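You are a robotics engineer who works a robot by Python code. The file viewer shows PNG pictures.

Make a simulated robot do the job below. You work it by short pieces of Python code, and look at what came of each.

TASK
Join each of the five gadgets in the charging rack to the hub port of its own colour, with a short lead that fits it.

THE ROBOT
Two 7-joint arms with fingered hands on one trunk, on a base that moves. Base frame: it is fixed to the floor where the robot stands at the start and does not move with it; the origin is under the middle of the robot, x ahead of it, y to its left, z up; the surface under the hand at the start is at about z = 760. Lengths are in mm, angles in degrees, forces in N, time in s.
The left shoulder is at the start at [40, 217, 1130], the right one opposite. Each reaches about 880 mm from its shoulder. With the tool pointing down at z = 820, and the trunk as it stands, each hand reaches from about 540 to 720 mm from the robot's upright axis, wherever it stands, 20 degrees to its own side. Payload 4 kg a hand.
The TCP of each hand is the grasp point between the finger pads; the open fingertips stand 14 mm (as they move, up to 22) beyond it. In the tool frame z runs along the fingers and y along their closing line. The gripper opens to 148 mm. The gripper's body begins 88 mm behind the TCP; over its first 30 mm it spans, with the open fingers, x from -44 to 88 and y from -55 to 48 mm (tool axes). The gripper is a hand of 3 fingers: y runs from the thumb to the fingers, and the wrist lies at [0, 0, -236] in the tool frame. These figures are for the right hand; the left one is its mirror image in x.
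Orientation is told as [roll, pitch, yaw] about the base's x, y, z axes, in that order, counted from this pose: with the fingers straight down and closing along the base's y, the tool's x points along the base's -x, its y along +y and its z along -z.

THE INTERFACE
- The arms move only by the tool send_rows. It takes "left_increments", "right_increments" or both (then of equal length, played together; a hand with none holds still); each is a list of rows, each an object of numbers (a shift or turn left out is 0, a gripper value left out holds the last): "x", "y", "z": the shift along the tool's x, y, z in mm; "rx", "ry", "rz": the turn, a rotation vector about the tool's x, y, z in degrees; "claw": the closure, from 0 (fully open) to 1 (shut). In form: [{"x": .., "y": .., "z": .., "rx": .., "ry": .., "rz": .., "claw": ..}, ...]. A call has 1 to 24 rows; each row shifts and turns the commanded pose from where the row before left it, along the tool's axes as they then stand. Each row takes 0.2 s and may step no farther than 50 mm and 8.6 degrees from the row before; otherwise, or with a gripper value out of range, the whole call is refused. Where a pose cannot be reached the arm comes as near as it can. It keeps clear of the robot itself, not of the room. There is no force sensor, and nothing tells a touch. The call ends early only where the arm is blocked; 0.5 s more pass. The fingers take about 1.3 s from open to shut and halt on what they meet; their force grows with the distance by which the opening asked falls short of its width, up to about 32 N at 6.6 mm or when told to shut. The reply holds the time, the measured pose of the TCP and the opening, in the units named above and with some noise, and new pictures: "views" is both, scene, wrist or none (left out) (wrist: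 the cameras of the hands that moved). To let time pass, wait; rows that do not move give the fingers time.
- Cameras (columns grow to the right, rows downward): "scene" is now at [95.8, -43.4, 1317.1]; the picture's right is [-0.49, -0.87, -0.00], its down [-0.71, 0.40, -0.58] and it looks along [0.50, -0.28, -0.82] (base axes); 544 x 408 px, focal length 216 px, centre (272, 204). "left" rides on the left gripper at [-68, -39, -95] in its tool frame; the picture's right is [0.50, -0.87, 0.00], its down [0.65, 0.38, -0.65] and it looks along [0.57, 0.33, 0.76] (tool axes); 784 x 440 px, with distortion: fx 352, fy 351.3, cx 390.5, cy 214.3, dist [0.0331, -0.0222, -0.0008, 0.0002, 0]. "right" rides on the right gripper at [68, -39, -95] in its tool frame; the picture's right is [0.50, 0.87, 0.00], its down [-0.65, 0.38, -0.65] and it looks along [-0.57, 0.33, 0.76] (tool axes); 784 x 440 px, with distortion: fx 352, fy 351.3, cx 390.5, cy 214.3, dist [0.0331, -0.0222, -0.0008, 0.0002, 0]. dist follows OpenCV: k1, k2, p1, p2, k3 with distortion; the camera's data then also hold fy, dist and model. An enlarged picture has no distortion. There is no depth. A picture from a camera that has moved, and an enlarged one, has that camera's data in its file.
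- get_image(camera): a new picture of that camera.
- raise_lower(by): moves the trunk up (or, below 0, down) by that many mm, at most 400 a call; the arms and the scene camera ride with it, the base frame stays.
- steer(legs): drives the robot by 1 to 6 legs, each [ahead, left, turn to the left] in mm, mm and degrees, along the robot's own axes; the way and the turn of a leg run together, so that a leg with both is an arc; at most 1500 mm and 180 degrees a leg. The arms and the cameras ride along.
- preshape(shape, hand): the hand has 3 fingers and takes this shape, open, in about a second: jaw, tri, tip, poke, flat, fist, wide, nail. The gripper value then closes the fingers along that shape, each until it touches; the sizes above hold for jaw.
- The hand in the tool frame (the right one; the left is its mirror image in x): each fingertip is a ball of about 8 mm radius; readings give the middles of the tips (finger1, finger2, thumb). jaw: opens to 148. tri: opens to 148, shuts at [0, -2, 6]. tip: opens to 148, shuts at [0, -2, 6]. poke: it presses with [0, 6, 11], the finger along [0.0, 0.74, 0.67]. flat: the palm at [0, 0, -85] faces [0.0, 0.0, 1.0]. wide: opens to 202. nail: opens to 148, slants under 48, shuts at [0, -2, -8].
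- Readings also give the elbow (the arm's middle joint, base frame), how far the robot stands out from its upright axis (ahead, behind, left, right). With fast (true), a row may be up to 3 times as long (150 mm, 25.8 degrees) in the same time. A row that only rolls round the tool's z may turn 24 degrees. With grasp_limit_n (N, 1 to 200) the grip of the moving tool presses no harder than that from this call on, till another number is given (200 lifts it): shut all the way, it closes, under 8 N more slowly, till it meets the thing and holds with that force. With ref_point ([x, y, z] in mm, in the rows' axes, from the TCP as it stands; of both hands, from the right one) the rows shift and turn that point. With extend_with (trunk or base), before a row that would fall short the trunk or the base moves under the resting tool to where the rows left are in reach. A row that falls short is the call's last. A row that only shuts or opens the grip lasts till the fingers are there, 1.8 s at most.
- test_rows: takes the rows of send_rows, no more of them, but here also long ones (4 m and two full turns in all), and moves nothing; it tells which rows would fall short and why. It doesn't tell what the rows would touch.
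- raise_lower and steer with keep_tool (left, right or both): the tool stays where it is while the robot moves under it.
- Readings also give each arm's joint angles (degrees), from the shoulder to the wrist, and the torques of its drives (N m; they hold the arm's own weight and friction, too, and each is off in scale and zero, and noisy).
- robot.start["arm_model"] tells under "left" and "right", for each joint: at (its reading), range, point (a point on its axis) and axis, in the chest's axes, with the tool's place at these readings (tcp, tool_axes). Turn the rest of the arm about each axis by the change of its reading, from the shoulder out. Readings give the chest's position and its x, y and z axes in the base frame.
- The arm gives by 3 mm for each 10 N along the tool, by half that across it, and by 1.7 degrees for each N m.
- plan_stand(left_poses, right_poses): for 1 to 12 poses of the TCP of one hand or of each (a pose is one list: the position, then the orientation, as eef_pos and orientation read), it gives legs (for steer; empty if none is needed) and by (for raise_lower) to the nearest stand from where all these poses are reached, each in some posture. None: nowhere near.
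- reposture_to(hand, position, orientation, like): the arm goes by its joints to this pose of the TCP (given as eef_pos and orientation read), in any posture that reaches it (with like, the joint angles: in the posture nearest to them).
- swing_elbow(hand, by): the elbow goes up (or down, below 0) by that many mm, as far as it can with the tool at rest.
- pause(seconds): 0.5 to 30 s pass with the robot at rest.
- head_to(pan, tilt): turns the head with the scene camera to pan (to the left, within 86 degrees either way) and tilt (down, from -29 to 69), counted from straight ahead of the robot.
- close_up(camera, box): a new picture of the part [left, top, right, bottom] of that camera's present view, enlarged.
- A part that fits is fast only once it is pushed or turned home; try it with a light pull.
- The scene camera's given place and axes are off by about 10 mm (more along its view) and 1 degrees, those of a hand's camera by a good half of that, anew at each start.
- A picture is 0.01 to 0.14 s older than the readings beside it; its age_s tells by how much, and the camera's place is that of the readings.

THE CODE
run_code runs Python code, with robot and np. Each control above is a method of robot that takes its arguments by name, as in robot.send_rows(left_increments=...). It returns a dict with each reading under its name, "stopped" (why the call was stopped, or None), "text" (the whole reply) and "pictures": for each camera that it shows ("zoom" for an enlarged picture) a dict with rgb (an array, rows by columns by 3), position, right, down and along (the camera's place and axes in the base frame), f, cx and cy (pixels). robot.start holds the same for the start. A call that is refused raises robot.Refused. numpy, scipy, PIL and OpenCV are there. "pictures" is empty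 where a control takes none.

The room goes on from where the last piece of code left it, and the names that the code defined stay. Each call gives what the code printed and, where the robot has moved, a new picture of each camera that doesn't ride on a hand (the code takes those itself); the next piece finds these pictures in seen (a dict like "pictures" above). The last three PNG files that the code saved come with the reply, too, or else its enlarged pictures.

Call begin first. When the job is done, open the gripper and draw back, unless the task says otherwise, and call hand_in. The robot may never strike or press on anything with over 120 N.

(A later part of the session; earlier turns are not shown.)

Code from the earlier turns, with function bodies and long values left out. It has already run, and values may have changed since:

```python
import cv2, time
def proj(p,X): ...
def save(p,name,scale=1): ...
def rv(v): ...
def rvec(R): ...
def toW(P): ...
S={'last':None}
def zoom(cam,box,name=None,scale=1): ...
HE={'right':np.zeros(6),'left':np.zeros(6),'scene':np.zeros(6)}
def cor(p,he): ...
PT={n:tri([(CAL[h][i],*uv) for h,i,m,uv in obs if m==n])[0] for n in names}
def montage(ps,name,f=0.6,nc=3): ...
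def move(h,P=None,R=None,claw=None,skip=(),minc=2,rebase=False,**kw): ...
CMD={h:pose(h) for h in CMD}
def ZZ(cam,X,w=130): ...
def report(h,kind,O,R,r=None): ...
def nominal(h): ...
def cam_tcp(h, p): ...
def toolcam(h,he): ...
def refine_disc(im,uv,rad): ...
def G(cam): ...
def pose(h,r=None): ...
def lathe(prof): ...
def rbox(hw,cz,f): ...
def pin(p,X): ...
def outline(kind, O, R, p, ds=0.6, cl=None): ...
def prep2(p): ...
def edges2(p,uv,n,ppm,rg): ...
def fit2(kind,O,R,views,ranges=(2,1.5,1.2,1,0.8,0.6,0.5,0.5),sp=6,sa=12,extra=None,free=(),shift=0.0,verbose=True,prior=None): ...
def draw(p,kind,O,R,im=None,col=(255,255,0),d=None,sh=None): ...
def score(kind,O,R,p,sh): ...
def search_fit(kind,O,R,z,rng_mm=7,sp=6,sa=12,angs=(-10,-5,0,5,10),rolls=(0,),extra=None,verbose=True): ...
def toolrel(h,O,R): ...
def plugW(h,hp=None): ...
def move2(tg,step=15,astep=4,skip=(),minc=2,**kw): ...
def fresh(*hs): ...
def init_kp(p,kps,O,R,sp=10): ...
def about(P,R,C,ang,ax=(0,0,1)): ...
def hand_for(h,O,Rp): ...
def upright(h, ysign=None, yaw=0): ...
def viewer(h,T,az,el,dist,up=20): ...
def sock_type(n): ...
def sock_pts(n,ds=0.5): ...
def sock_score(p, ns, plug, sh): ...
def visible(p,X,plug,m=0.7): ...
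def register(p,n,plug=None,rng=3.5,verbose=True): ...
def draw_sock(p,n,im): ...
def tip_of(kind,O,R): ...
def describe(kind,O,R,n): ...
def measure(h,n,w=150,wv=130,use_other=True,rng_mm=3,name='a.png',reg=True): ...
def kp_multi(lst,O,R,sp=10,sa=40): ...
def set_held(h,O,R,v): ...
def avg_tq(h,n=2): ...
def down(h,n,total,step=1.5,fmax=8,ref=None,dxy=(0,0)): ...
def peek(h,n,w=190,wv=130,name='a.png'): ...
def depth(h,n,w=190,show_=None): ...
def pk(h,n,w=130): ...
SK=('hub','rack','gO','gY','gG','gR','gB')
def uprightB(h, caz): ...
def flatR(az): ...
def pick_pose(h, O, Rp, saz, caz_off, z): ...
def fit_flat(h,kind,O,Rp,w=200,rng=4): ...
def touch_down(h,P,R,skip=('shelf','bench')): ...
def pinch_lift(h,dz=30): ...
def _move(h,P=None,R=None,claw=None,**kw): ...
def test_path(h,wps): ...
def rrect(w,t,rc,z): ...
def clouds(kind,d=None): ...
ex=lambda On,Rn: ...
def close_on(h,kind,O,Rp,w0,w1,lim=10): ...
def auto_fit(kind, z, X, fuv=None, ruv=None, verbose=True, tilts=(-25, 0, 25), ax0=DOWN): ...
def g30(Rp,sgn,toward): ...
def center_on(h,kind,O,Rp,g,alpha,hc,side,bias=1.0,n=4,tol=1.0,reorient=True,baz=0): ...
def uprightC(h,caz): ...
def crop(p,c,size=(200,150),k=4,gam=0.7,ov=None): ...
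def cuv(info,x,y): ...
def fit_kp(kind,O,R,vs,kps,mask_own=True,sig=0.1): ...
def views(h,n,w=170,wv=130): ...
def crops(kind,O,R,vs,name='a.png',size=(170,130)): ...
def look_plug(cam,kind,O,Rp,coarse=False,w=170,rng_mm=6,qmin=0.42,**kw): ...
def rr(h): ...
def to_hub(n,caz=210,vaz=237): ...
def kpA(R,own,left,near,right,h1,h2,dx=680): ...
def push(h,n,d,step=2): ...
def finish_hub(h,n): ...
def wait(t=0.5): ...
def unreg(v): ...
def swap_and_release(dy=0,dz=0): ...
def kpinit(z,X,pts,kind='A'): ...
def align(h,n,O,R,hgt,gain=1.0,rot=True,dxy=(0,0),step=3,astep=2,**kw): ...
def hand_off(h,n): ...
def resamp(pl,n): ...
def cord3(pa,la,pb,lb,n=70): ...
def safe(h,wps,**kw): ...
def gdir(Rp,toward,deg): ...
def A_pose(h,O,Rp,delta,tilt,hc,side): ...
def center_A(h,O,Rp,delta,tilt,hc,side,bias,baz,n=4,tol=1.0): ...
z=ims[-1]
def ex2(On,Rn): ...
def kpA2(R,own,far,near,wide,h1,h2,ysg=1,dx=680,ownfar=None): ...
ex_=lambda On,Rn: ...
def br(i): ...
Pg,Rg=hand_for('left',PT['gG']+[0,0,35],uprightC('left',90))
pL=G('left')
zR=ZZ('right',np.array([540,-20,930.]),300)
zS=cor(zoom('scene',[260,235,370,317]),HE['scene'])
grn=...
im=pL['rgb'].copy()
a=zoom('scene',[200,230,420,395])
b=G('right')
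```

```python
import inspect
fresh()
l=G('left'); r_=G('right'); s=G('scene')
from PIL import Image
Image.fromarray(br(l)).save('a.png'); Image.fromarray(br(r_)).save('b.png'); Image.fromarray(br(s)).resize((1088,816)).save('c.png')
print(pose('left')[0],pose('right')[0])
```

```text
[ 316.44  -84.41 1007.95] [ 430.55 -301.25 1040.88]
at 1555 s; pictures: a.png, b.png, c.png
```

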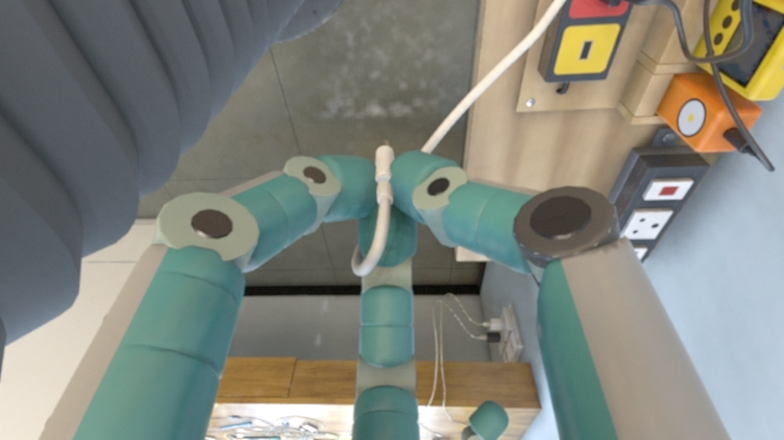

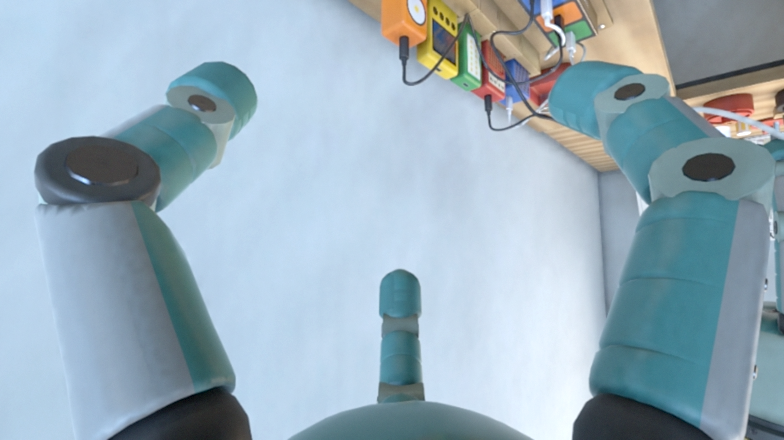

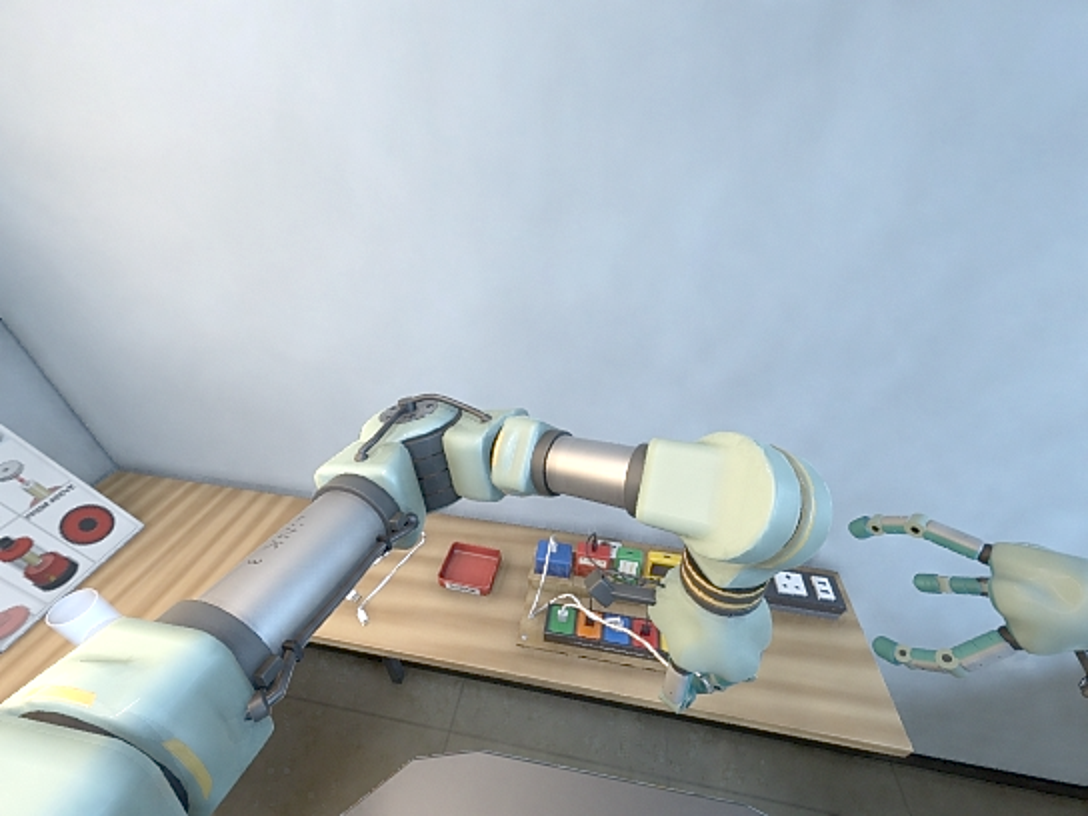

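```python
T=pose('left')[0]+[10,10,-20]
for az,el,d in [(300,0,290),(310,5,290),(290,10,290),(320,10,290)]:
    Pv,Rv=viewer('right',T,az,el,d,up=10); print(az,Pv.round(),Rv[:,2].round(2),test_path('right',[(Pv,Rv)]))
z=ZZ('scene',T,230); Image.fromarray(br(z)).save('a.png'); print(z['rgb'].shape)
```

```text
300 [ 411. -220. 1006.] [-0.43  0.74 -0.51] right hand would fall short: row 5 (row 5: joint 5 at its end (1 is at the shoulder); short by 3.0 mm and 4.0 degrees; another posture of the arm reaches the last pose; with extend_with the robot looks for a place from which the rows are in reach)
310 [ 433. -202. 1021.] [-0.52  0.62 -0.59] right hand would fall short: row 6 (row 6: joint 5 at its end (1 is at the shoulder); short by 14.0 mm and 12.0 degrees; another posture of the arm reaches the last pose; with extend_with the robot looks for a place from which the rows are in reach)
290 [ 382. -227. 1035.] [-0.26  0.71 -0.65] every row is in reach
320 [ 451. -179. 1035.] [-0.58  0.49 -0.65] right hand would fall short: row 6, 7 (row 6: joint 5 at its end (1 is at the shoulder); short by 6.0 mm and 4.0 degrees; another posture of the arm reaches the last pose; with extend_with the robot looks for a place from which the rows are in reach)
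Traceback (most recent call last):
  File "code249", line 4, in <module>
    z=ZZ('scene',T,230); Image.fromarray(br(z)).save('a.png'); print(z['rgb'].shape)
  File "code29", line 98, in ZZ
    P,R=pose(cam); p=LASTP.get(cam)
        ~~~~^^^^^
  File "code42", line 11, in pose
    return _pose(h,r)
  File "code7", line 20, in pose
    r=r or S['last']; return toW(r[h+'_eef_pos']), WR.T@o2R(r[h+'_orientation'])
                                 ~^^^^^^^^^^^^^^
KeyError: 'scene_eef_pos'
at 1555 s; pictures: scene
```

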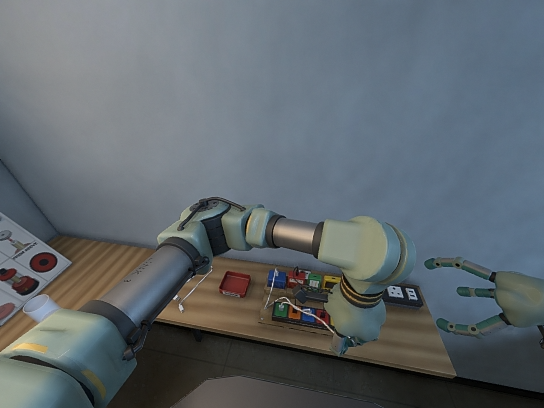

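```python
z=zoom('scene',[265,285,385,375]); Image.fromarray(br(z)).save('a.png')
Pv,Rv=viewer('right',T,285,8,330,up=10); print(Pv,test_path('right',[(Pv,Rv)]))
safe('right',[(Pv,Rv)],step=30,astep=6)
z=ZZ('right',T,260); Image.fromarray(br(z)).save('b.png')
```

```text
[ 379.15 -271.15 1035.29] every row is in reach
at 1558 s; pictures: scene, a.png, b.png
```

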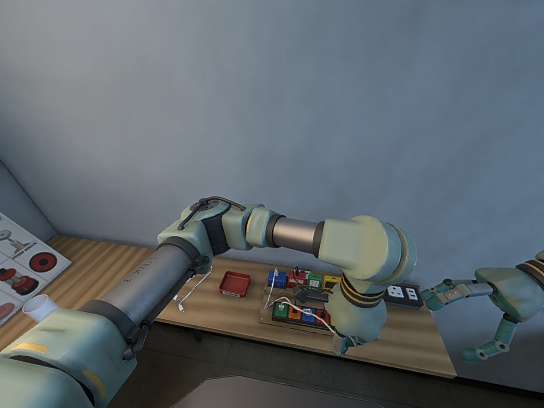

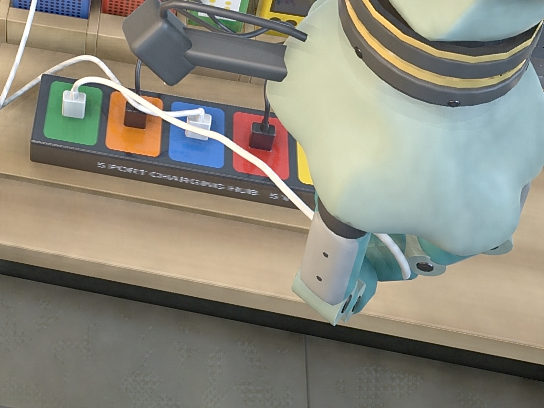

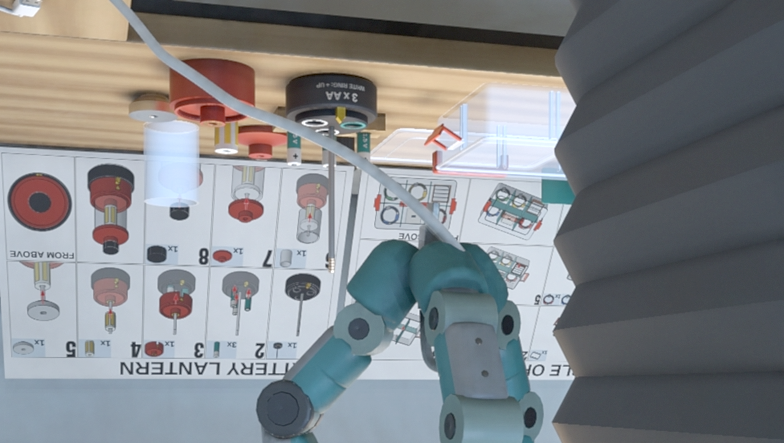

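```python
Pv,Rv=viewer('right',PT['gG']+[-30,0,110],250,5,340,up=10); print(Pv.round(),test_path('right',[(Pv,Rv)]))
wps=[([366,-37,1050],Rg),([440,-75,1050],Rg),([500,-70,1050],Rg),([552,-49,1050],Rg)]
print(test_path('left',wps))
safe('right',[(Pv,Rv)],step=30,astep=6)
safe('left',wps[:2],step=15)
l=G('left'); r_=G('right')
Image.fromarray(br(l)).save('a.png'); Image.fromarray(br(r_)[::-1,::-1]).save('b.png'); print(rr('left'))
```

```text
[ 449. -248. 1014.] every row is in reach
every row is in reach
(6.5, [8.7, 5.3, 8.7], [4.2, 3.4, 5.6])
at 1563 s; pictures: scene, a.png, b.png
```

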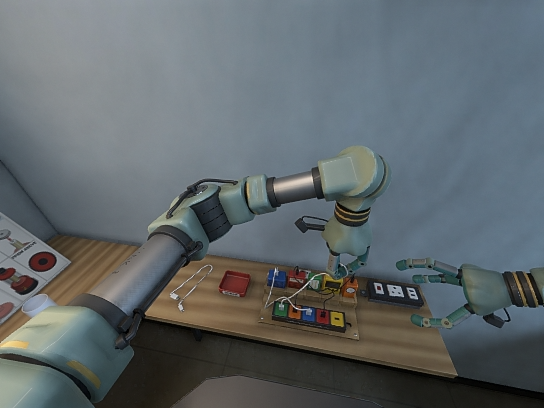

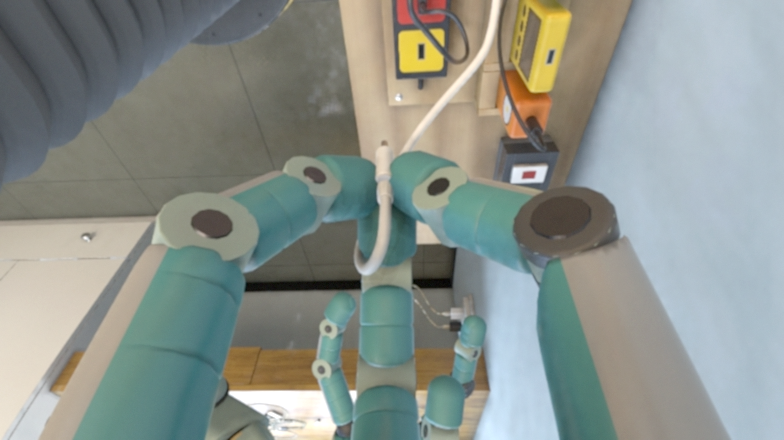

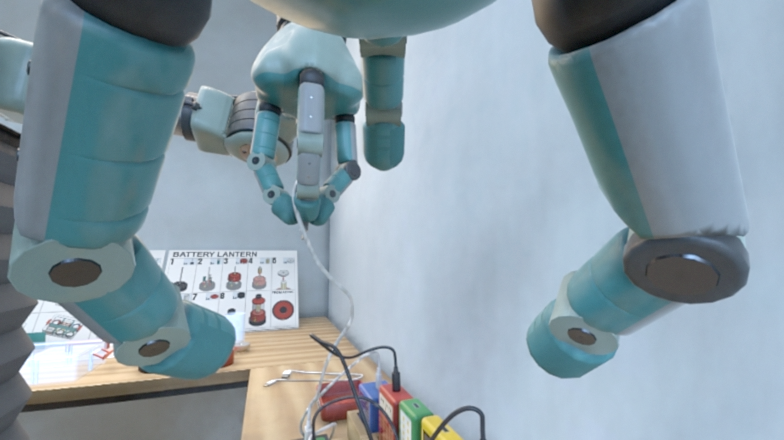

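```python
safe('left',[([500,-70,1054],Rg),([552,-52,1054],Rg)],step=15)
l=G('left'); r_=G('right')
Image.fromarray(br(l)).save('a.png'); Image.fromarray(br(r_)[::-1,::-1]).save('b.png'); print(rr('left'))
z=zoom('scene',[255,245,375,335]); Image.fromarray(br(z)).save('c.png')
```

```text
(5.2, [8.7, 4.6, 8.7], [4.2, 2.4, 5.6])
at 1566 s; pictures: scene, a.png, b.png, c.png
```

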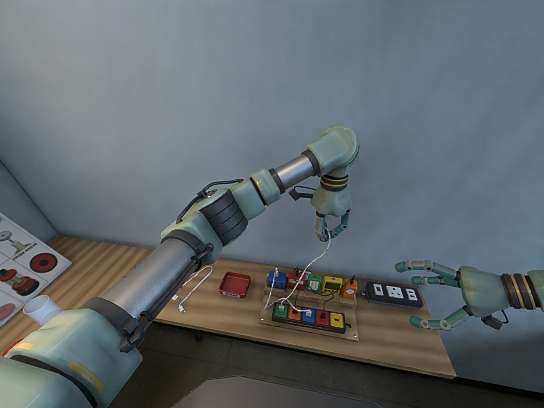

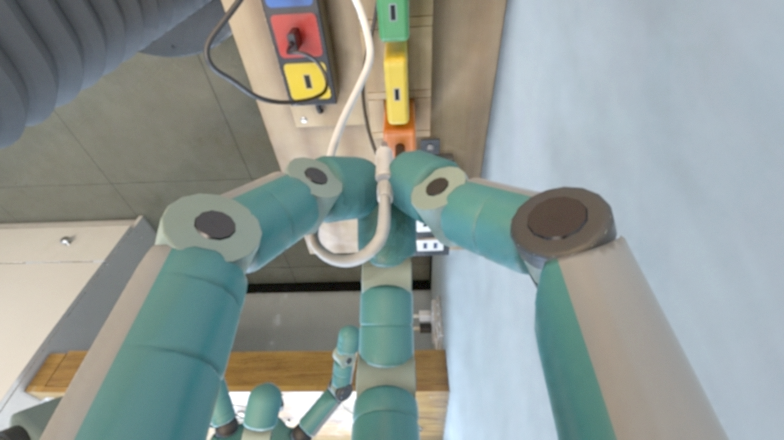

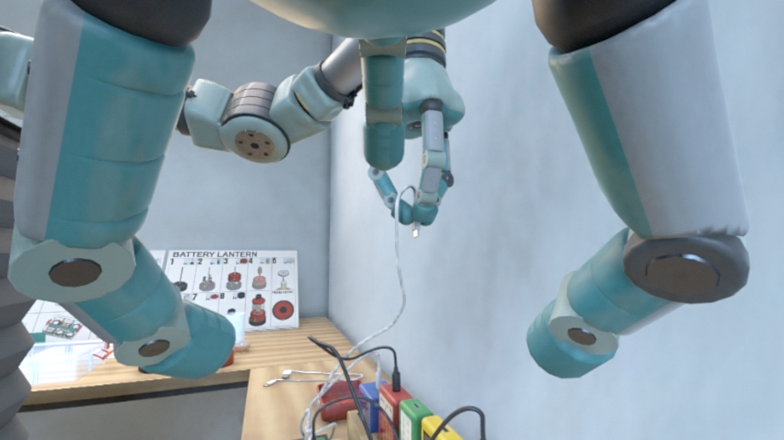

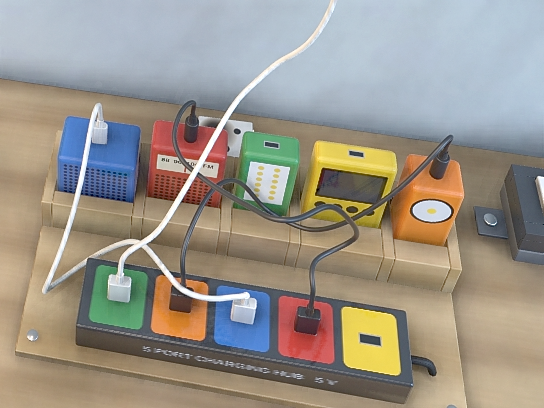

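```python
Pv,Rv=viewer('right',[505,-100,900],245,14,360,up=10); print(Pv.round(),test_path('right',[(Pv,Rv)]))
safe('right',[(Pv,Rv)],step=30,astep=6)
wps=[([495,-110,1025],Rg),([490,-145,990],Rg),([500,-145,960],Rg)]
safe('left',wps,step=12)
def look3(box=[255,245,375,335]):
    l=G('left'); r_=G('right')
    Image.fromarray(br(l)).save('a.png'); Image.fromarray(br(r_)[::-1,::-1]).save('b.png'); print(rr('left'),rr('right'))
    z=zoom('scene',box); Image.fromarray(br(z)).save('c.png'); return l,r_,z
_=look3()
```

```text
[ 409. -305.  976.] every row is in reach
(5.2, [8.5, 4.6, 8.7], [3.8, 2.4, 5.6]) (108.6, [63.3, 62.7, 63.6], [6.2, 5.7, 6.3])
at 1572 s; pictures: scene, a.png, b.png, c.png
```

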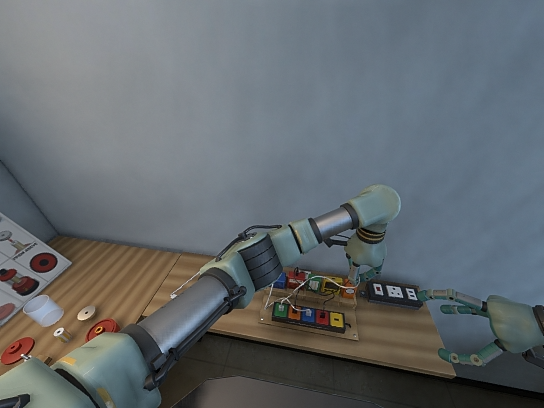

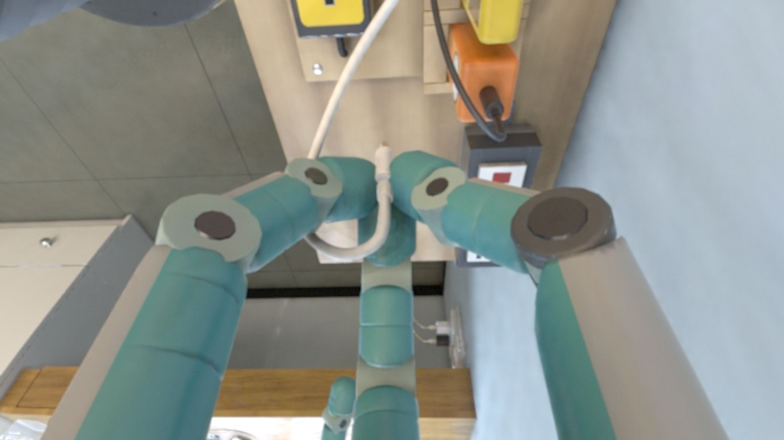

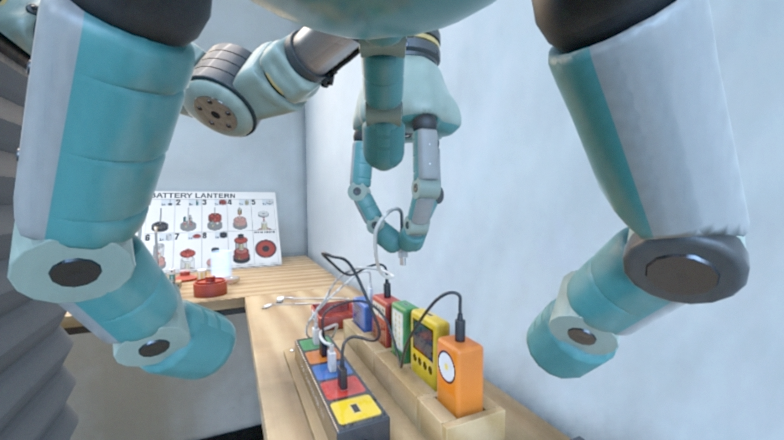

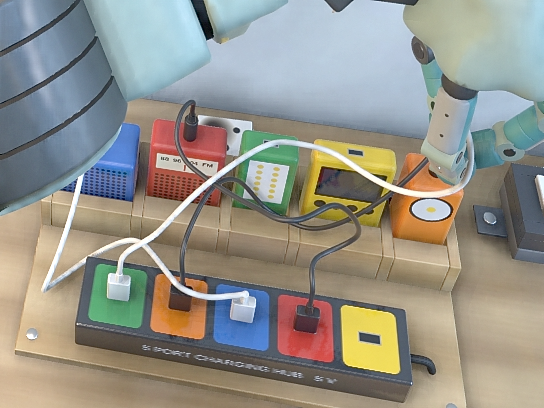

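```python
print(toW(S['last']['left_elbow']) if 'left_elbow' in S['last'] else [k for k in S['last']])
wps=[([520,-150,975],Rg),([572,-145,980],Rg),([572,-110,960],Rg)]
safe('left',wps,step=10)
print(toW(S['last']['left_elbow']) if 'left_elbow' in S['last'] else '')
_=look3()
```

```text
[ 364.31  104.92 1135.  ]
[ 384.41  105.8  1220.2 ]
(5.2, [8.5, 4.6, 8.7], [3.8, 2.4, 5.6]) (108.6, [63.3, 62.7, 63.6], [6.2, 5.7, 6.3])
at 1577 s; pictures: scene, a.png, b.png, c.png
```

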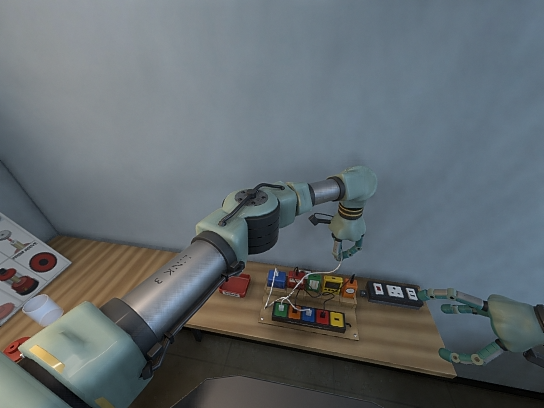

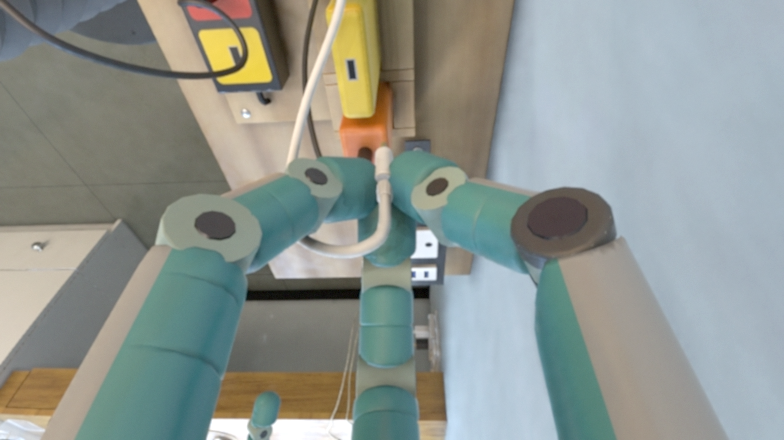

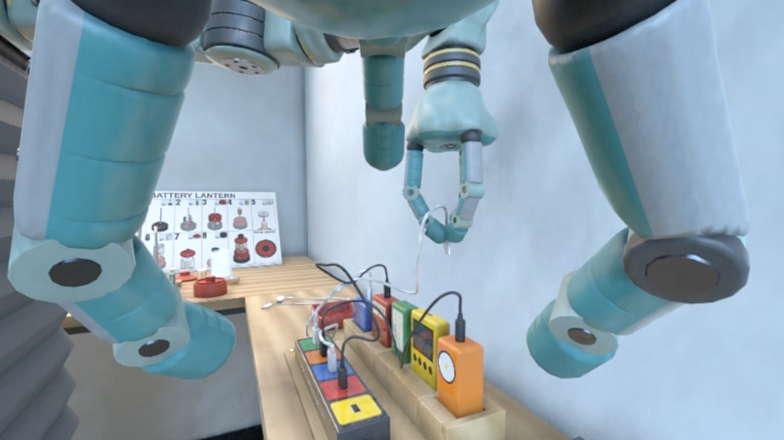

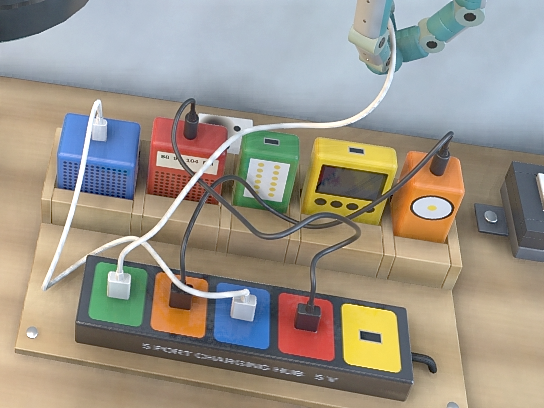

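```python
safe('left',[([572,-75,945],Rg)],step=10)
_=look3()
```

```text
(5.2, [8.5, 4.6, 8.7], [3.8, 2.4, 5.6]) (108.6, [63.3, 62.7, 63.6], [6.2, 5.7, 6.3])
at 1579 s; pictures: scene, a.png, b.png, c.png
```

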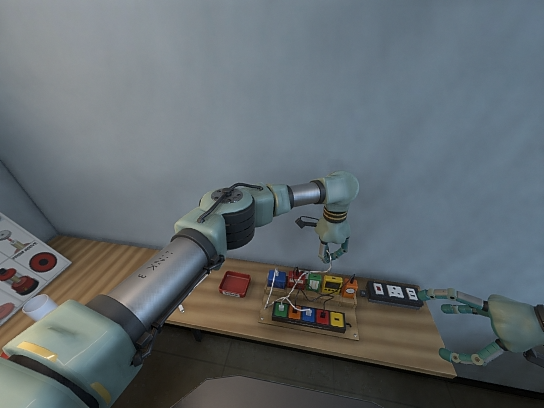

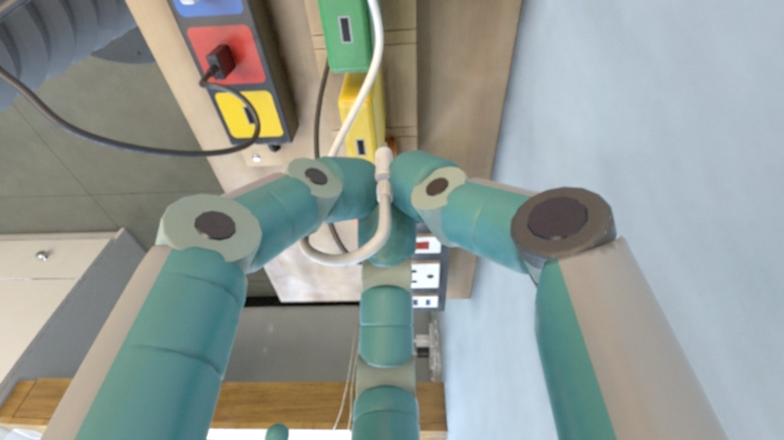

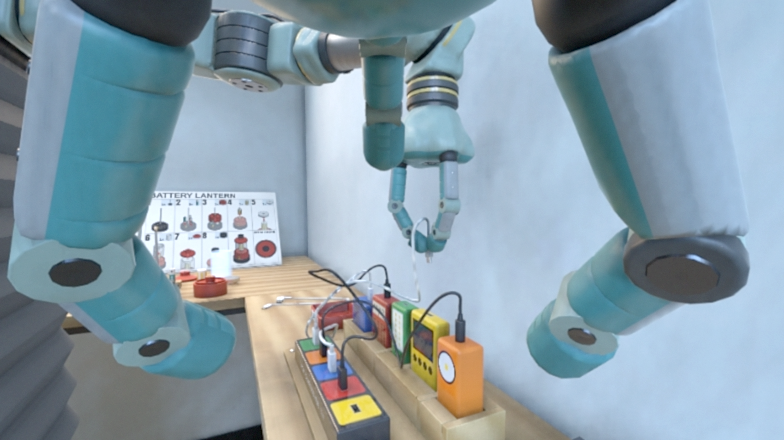

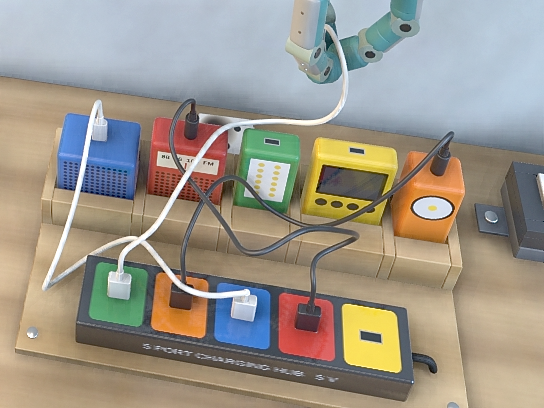

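```python
safe('left',[([515,-80,945],Rg),([505,-70,915],Rg)],step=8)
_=look3()
```

```text
(5.2, [8.5, 4.6, 8.7], [3.8, 2.4, 5.6]) (108.6, [63.3, 62.7, 63.6], [6.2, 5.7, 6.3])
at 1583 s; pictures: scene, a.png, b.png, c.png
```

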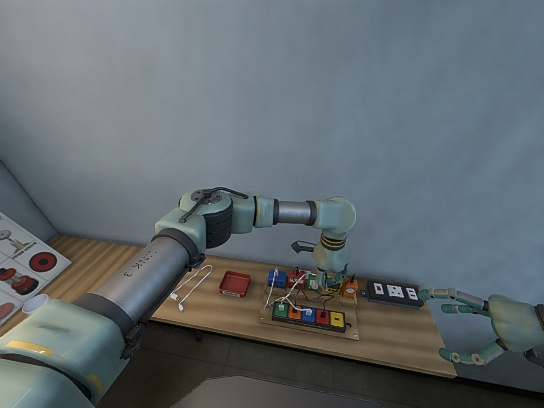

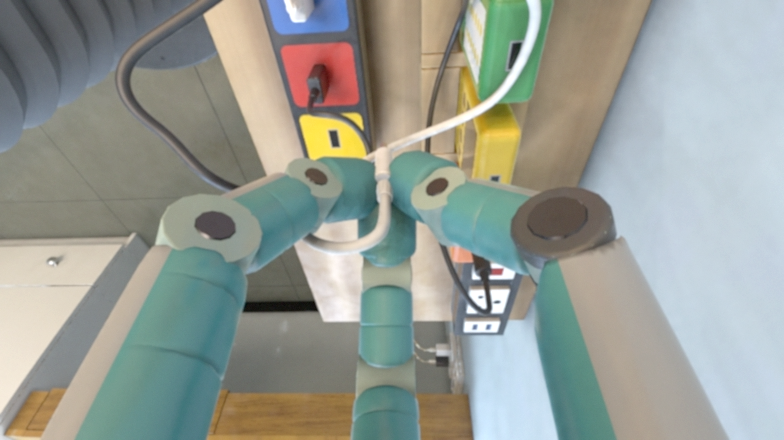

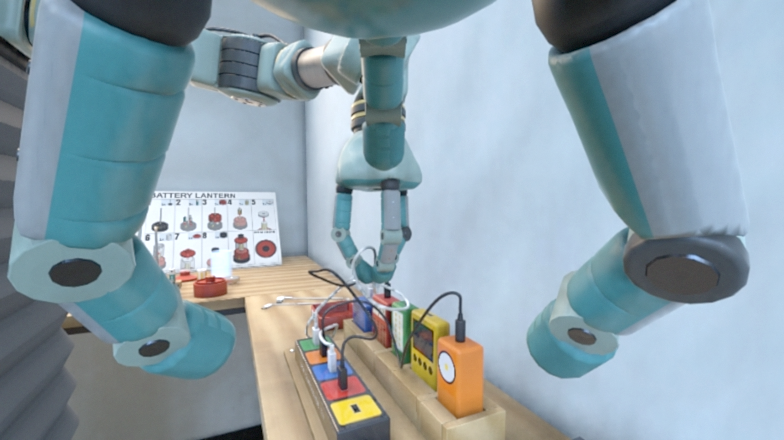

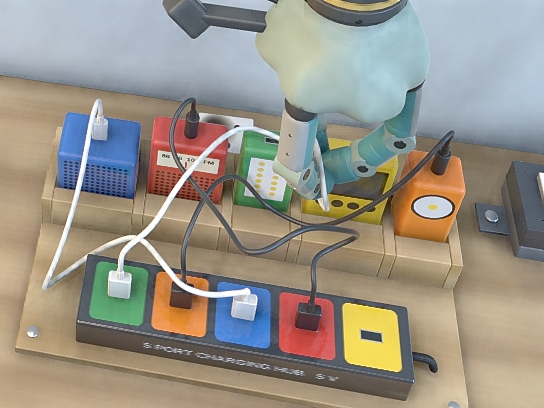

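```python
Rz=lambda a: rv([0,0,a])
print(S['last']['left_joint angles'] if 'left_joint angles' in S['last'] else [k for k in S['last']])
print([ (j['range']) for j in robot.start['arm_model']['left']['joints']] if 'joints' in robot.start['arm_model']['left'] else robot.start['arm_model']['left'].keys())
for sg in (-1,1):
    wps=[([520,-70,990],Rg),([530,-70,990],Rz(sg*60)@Rg),([540,-70,990],Rz(sg*120)@Rg),([552,-50,990],Rz(sg*179)@Rg),([552,-45,885],Rz(sg*179)@Rg)]
    print(sg,test_path('left',wps))
```

```text
[82.8, 1.3, -96.5, 73.3, 116.1, -94.7, -53.5]
dict_keys(['at', 'range', 'point', 'axis', 'slides', 'tcp', 'tool_axes'])
-1 left hand would fall short: row 13, 14, 15, 16, 17 (row 13: joint 6, 7 at its end (1 is at the shoulder); short by 3.0 mm and 6.0 degrees; another posture of the arm reaches the last pose; with extend_with the robot looks for a place from which the rows are in reach)
1 every row is in reach
at 1583 s; pictures: scene
```

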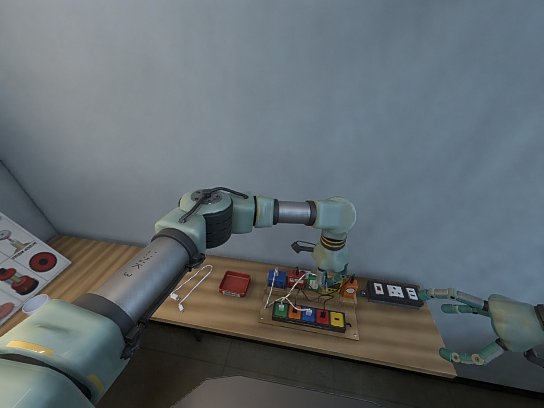

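```python
Rg2=Rz(179.9)@Rg
wps=[([510,-72,975],Rg),([515,-72,980],Rz(60)@Rg),([525,-70,980],Rz(120)@Rg),([540,-65,975],Rg2)]
safe('left',wps,step=10,astep=5)
print(toW(S['last']['left_elbow']),S['last']['left_joint angles'])
_=look3()
```

```text
[ 393.57  149.   1310.5 ] [101.9, -6.6, -119.5, 66.5, 134.7, -81.9, 115.0]
(5.2, [8.5, 4.2, 8.7], [3.8, 1.9, 5.6]) (108.6, [63.3, 62.7, 63.6], [6.2, 5.7, 6.3])
at 1594 s; pictures: scene, a.png, b.png, c.png
```

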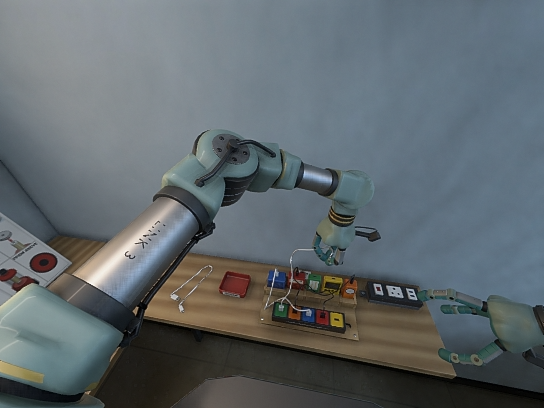

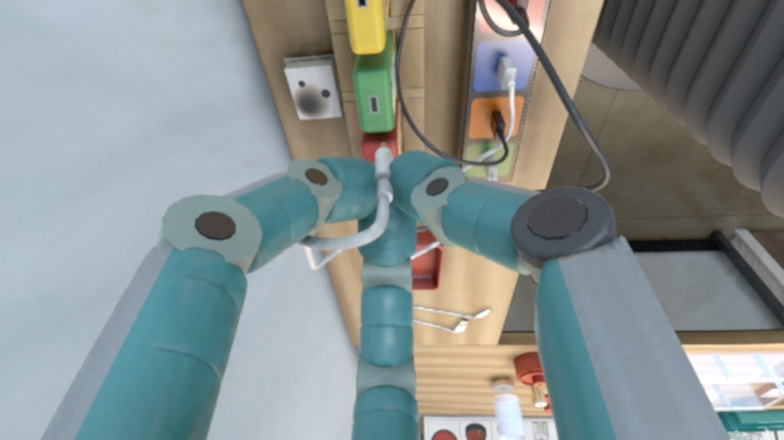

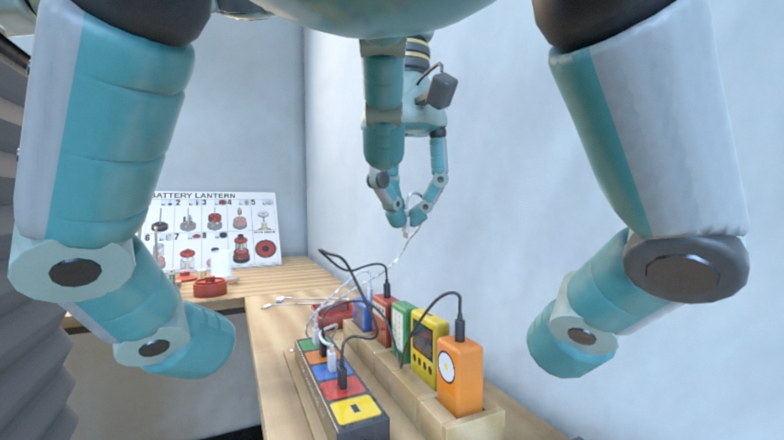

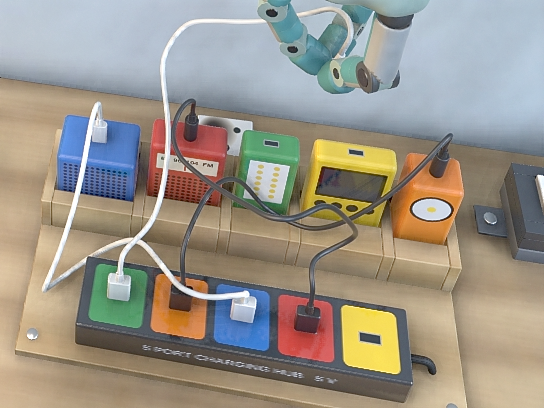

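```python
Rp2=uprightC('left',270); Pg,Rg=hand_for('left',PT['gG']+[0,0,35],Rp2); print(Pg, rvec(Rg.T@CMD['left'][1]))
safe('left',[(Pg+[0,0,25],Rg),(Pg+[0,0,-10],Rg)],step=8,astep=3,skip=SK)
Pv,Rv=viewer('right',PT['gG'],224,16,300,up=10); print(Pv)
safe('right',[(Pv+[-20,-40,60],Rv),(Pv,Rv)],step=20,astep=6)
vs,O,Rp=views('left','gG',170,110); crops('C',O,Rp,vs); montage(vs,'b.png',1,2); print(rr('left'))
```

```text
[553.89 -42.04 921.44] [-0.   -0.01  0.1 ]
[ 433.53 -160.91  933.2 ]
reg gG [ 0.69 -0.58] score 87.8 n 44
reg gG [0.57 1.21] score 45.4 n 44
(5.2, [8.5, 4.2, 8.7], [3.8, 1.9, 5.6])
at 1600 s; pictures: scene, a.png, b.png
```

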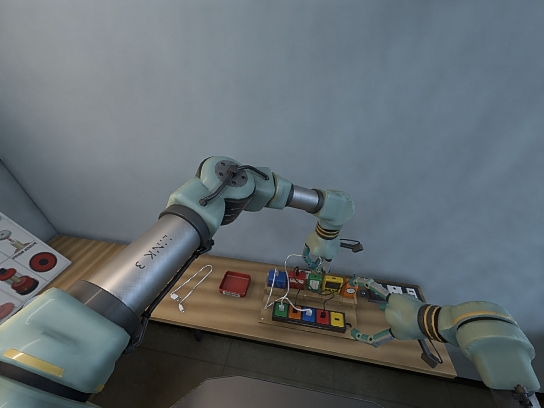

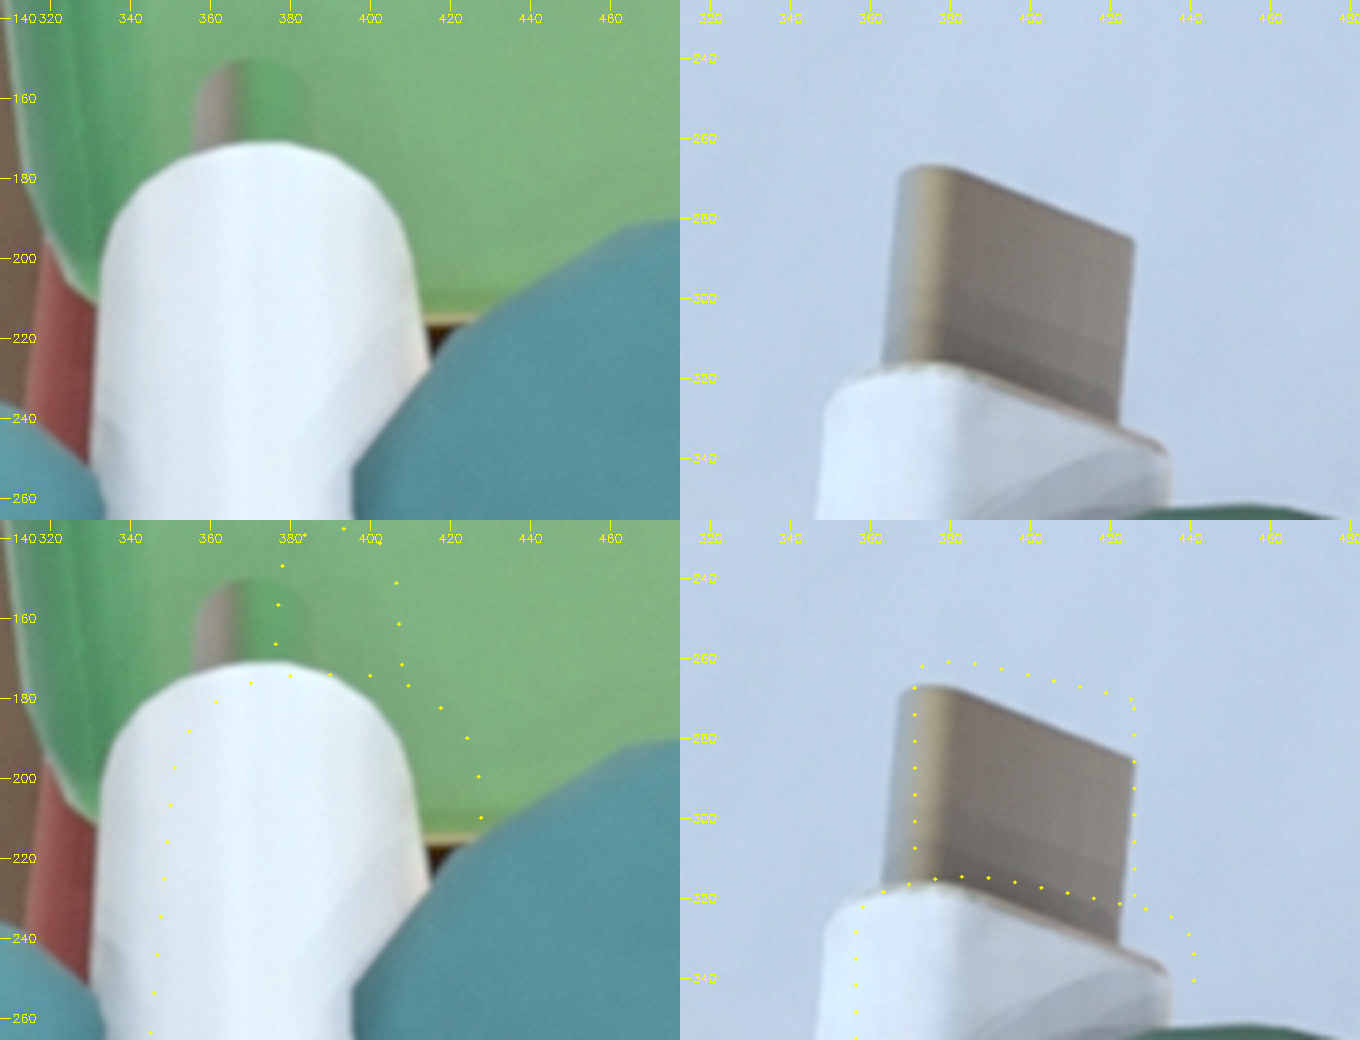

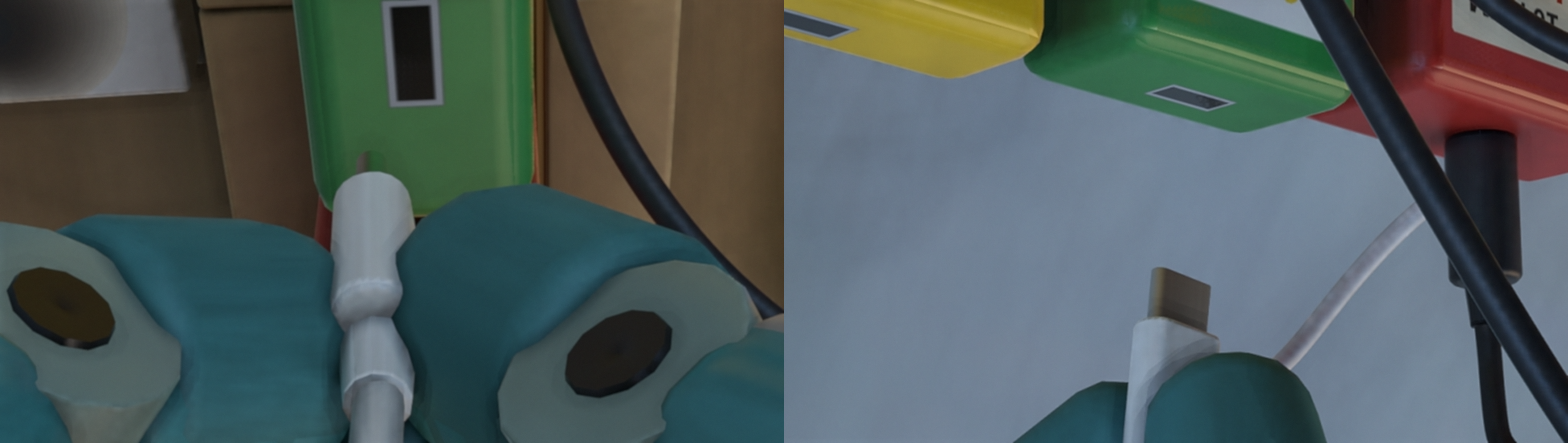

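```python
Ri=rv([5,0,0])@Rp
O1,R1=fit2('C',O+[1.2,0,0.3],Rp,vs,ranges=(2.5,2,1.5,1.2,1,0.8,0.6,0.5,0.5)); describe('C',O1,R1,'gG'); crops('C',O1,R1,vs)
```

```text
fit [(26, 49), (69, 74)] O [555.16 -45.87 894.46] axis [ 0.05  0.16 -0.99] x [-0.11  0.98  0.15]
tip-socket [ 2.35  0.6  21.66] lean(x,y) [2.9 9.2] yaw 6.8
at 1600 s; pictures: a.png
```

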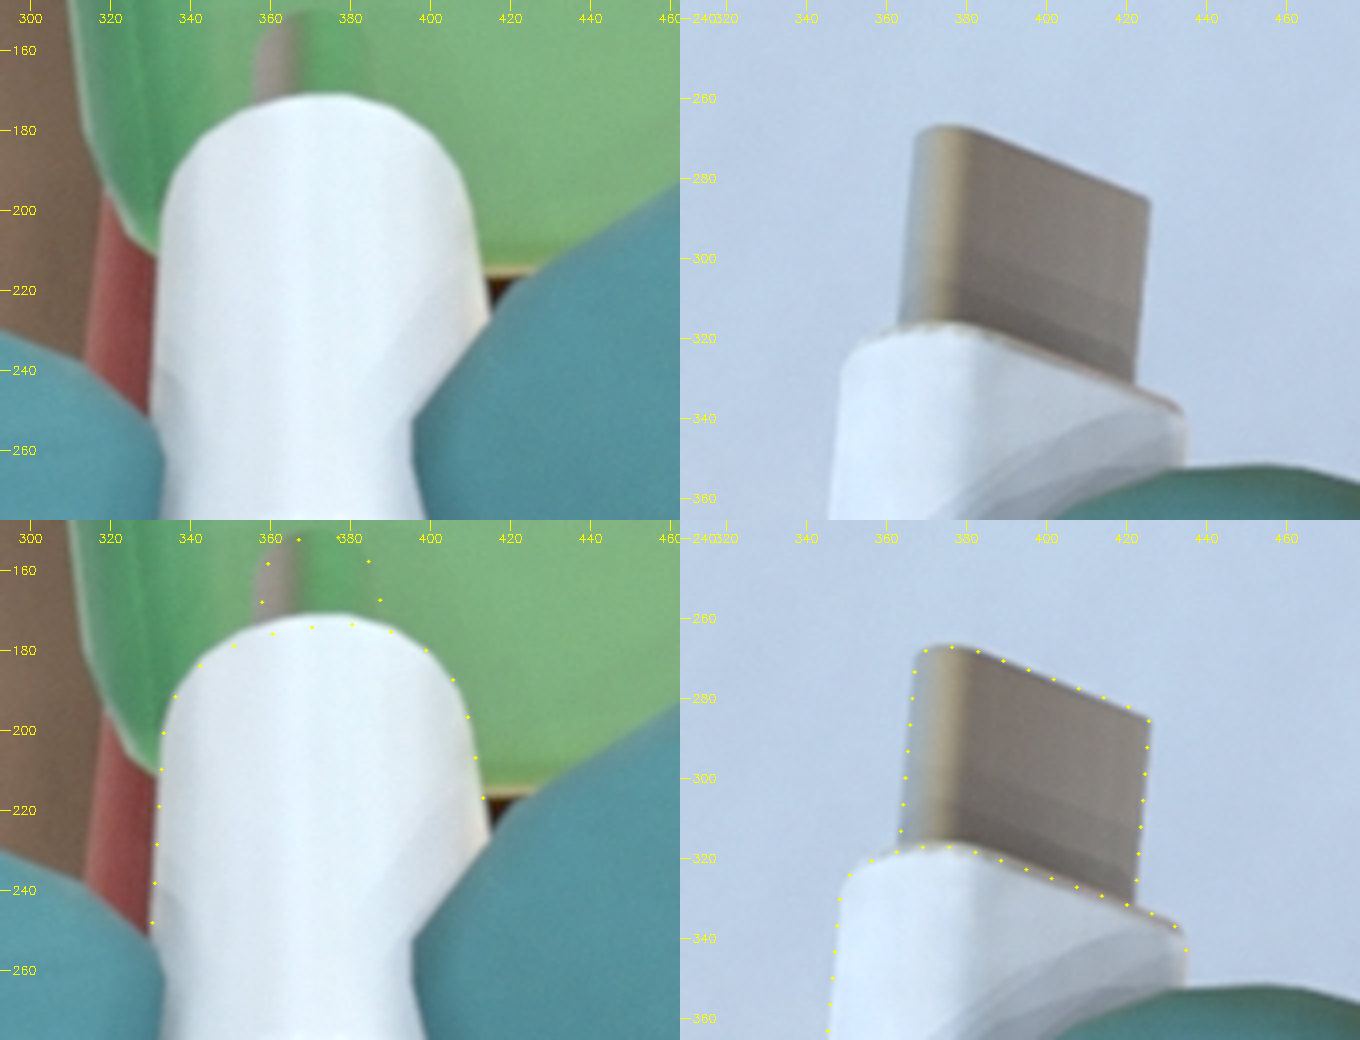

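```python
set_held('left',O1,R1,vs[0]); report('left','C',O1-vs[0]['reg'],R1)
align('left','gG',O1,R1,4)
vs,O,Rp=views('left','gG',170,110); O1,R1=fit2('C',O,Rp,vs); describe('C',O1,R1,'gG'); crops('C',O1,R1,vs); montage(vs,'b.png',1,2); print(rr('left'))
```

```text
tips in plug frame [[3.1, 9.3, -14.9], [10.3, 1.9, -16.2], [3.0, -7.1, -13.5]] mean [  5.5   1.4 -14.8] | tilt 6.5 o [ 4.4  0.1 19.2] ax [-0.11 -0.01  0.99] x [-0.98  0.18 -0.11]
reg gG [ 0.45 -0.94] score 89.0 n 16
reg gG [ 0.25 -0.51] score 36.1 n 44
fit [(34, 47), (61, 88)] O [553.59 -45.41 876.08] axis [ 0.   -0.01 -1.  ] x [ 0.01  1.   -0.01]
tip-socket [ 0.46 -0.06  3.18] lean(x,y) [ 0.1 -0.5] yaw -0.1
(5.2, [8.5, 4.2, 8.7], [3.8, 1.9, 5.6])
at 1602 s; pictures: scene, a.png, b.png
```

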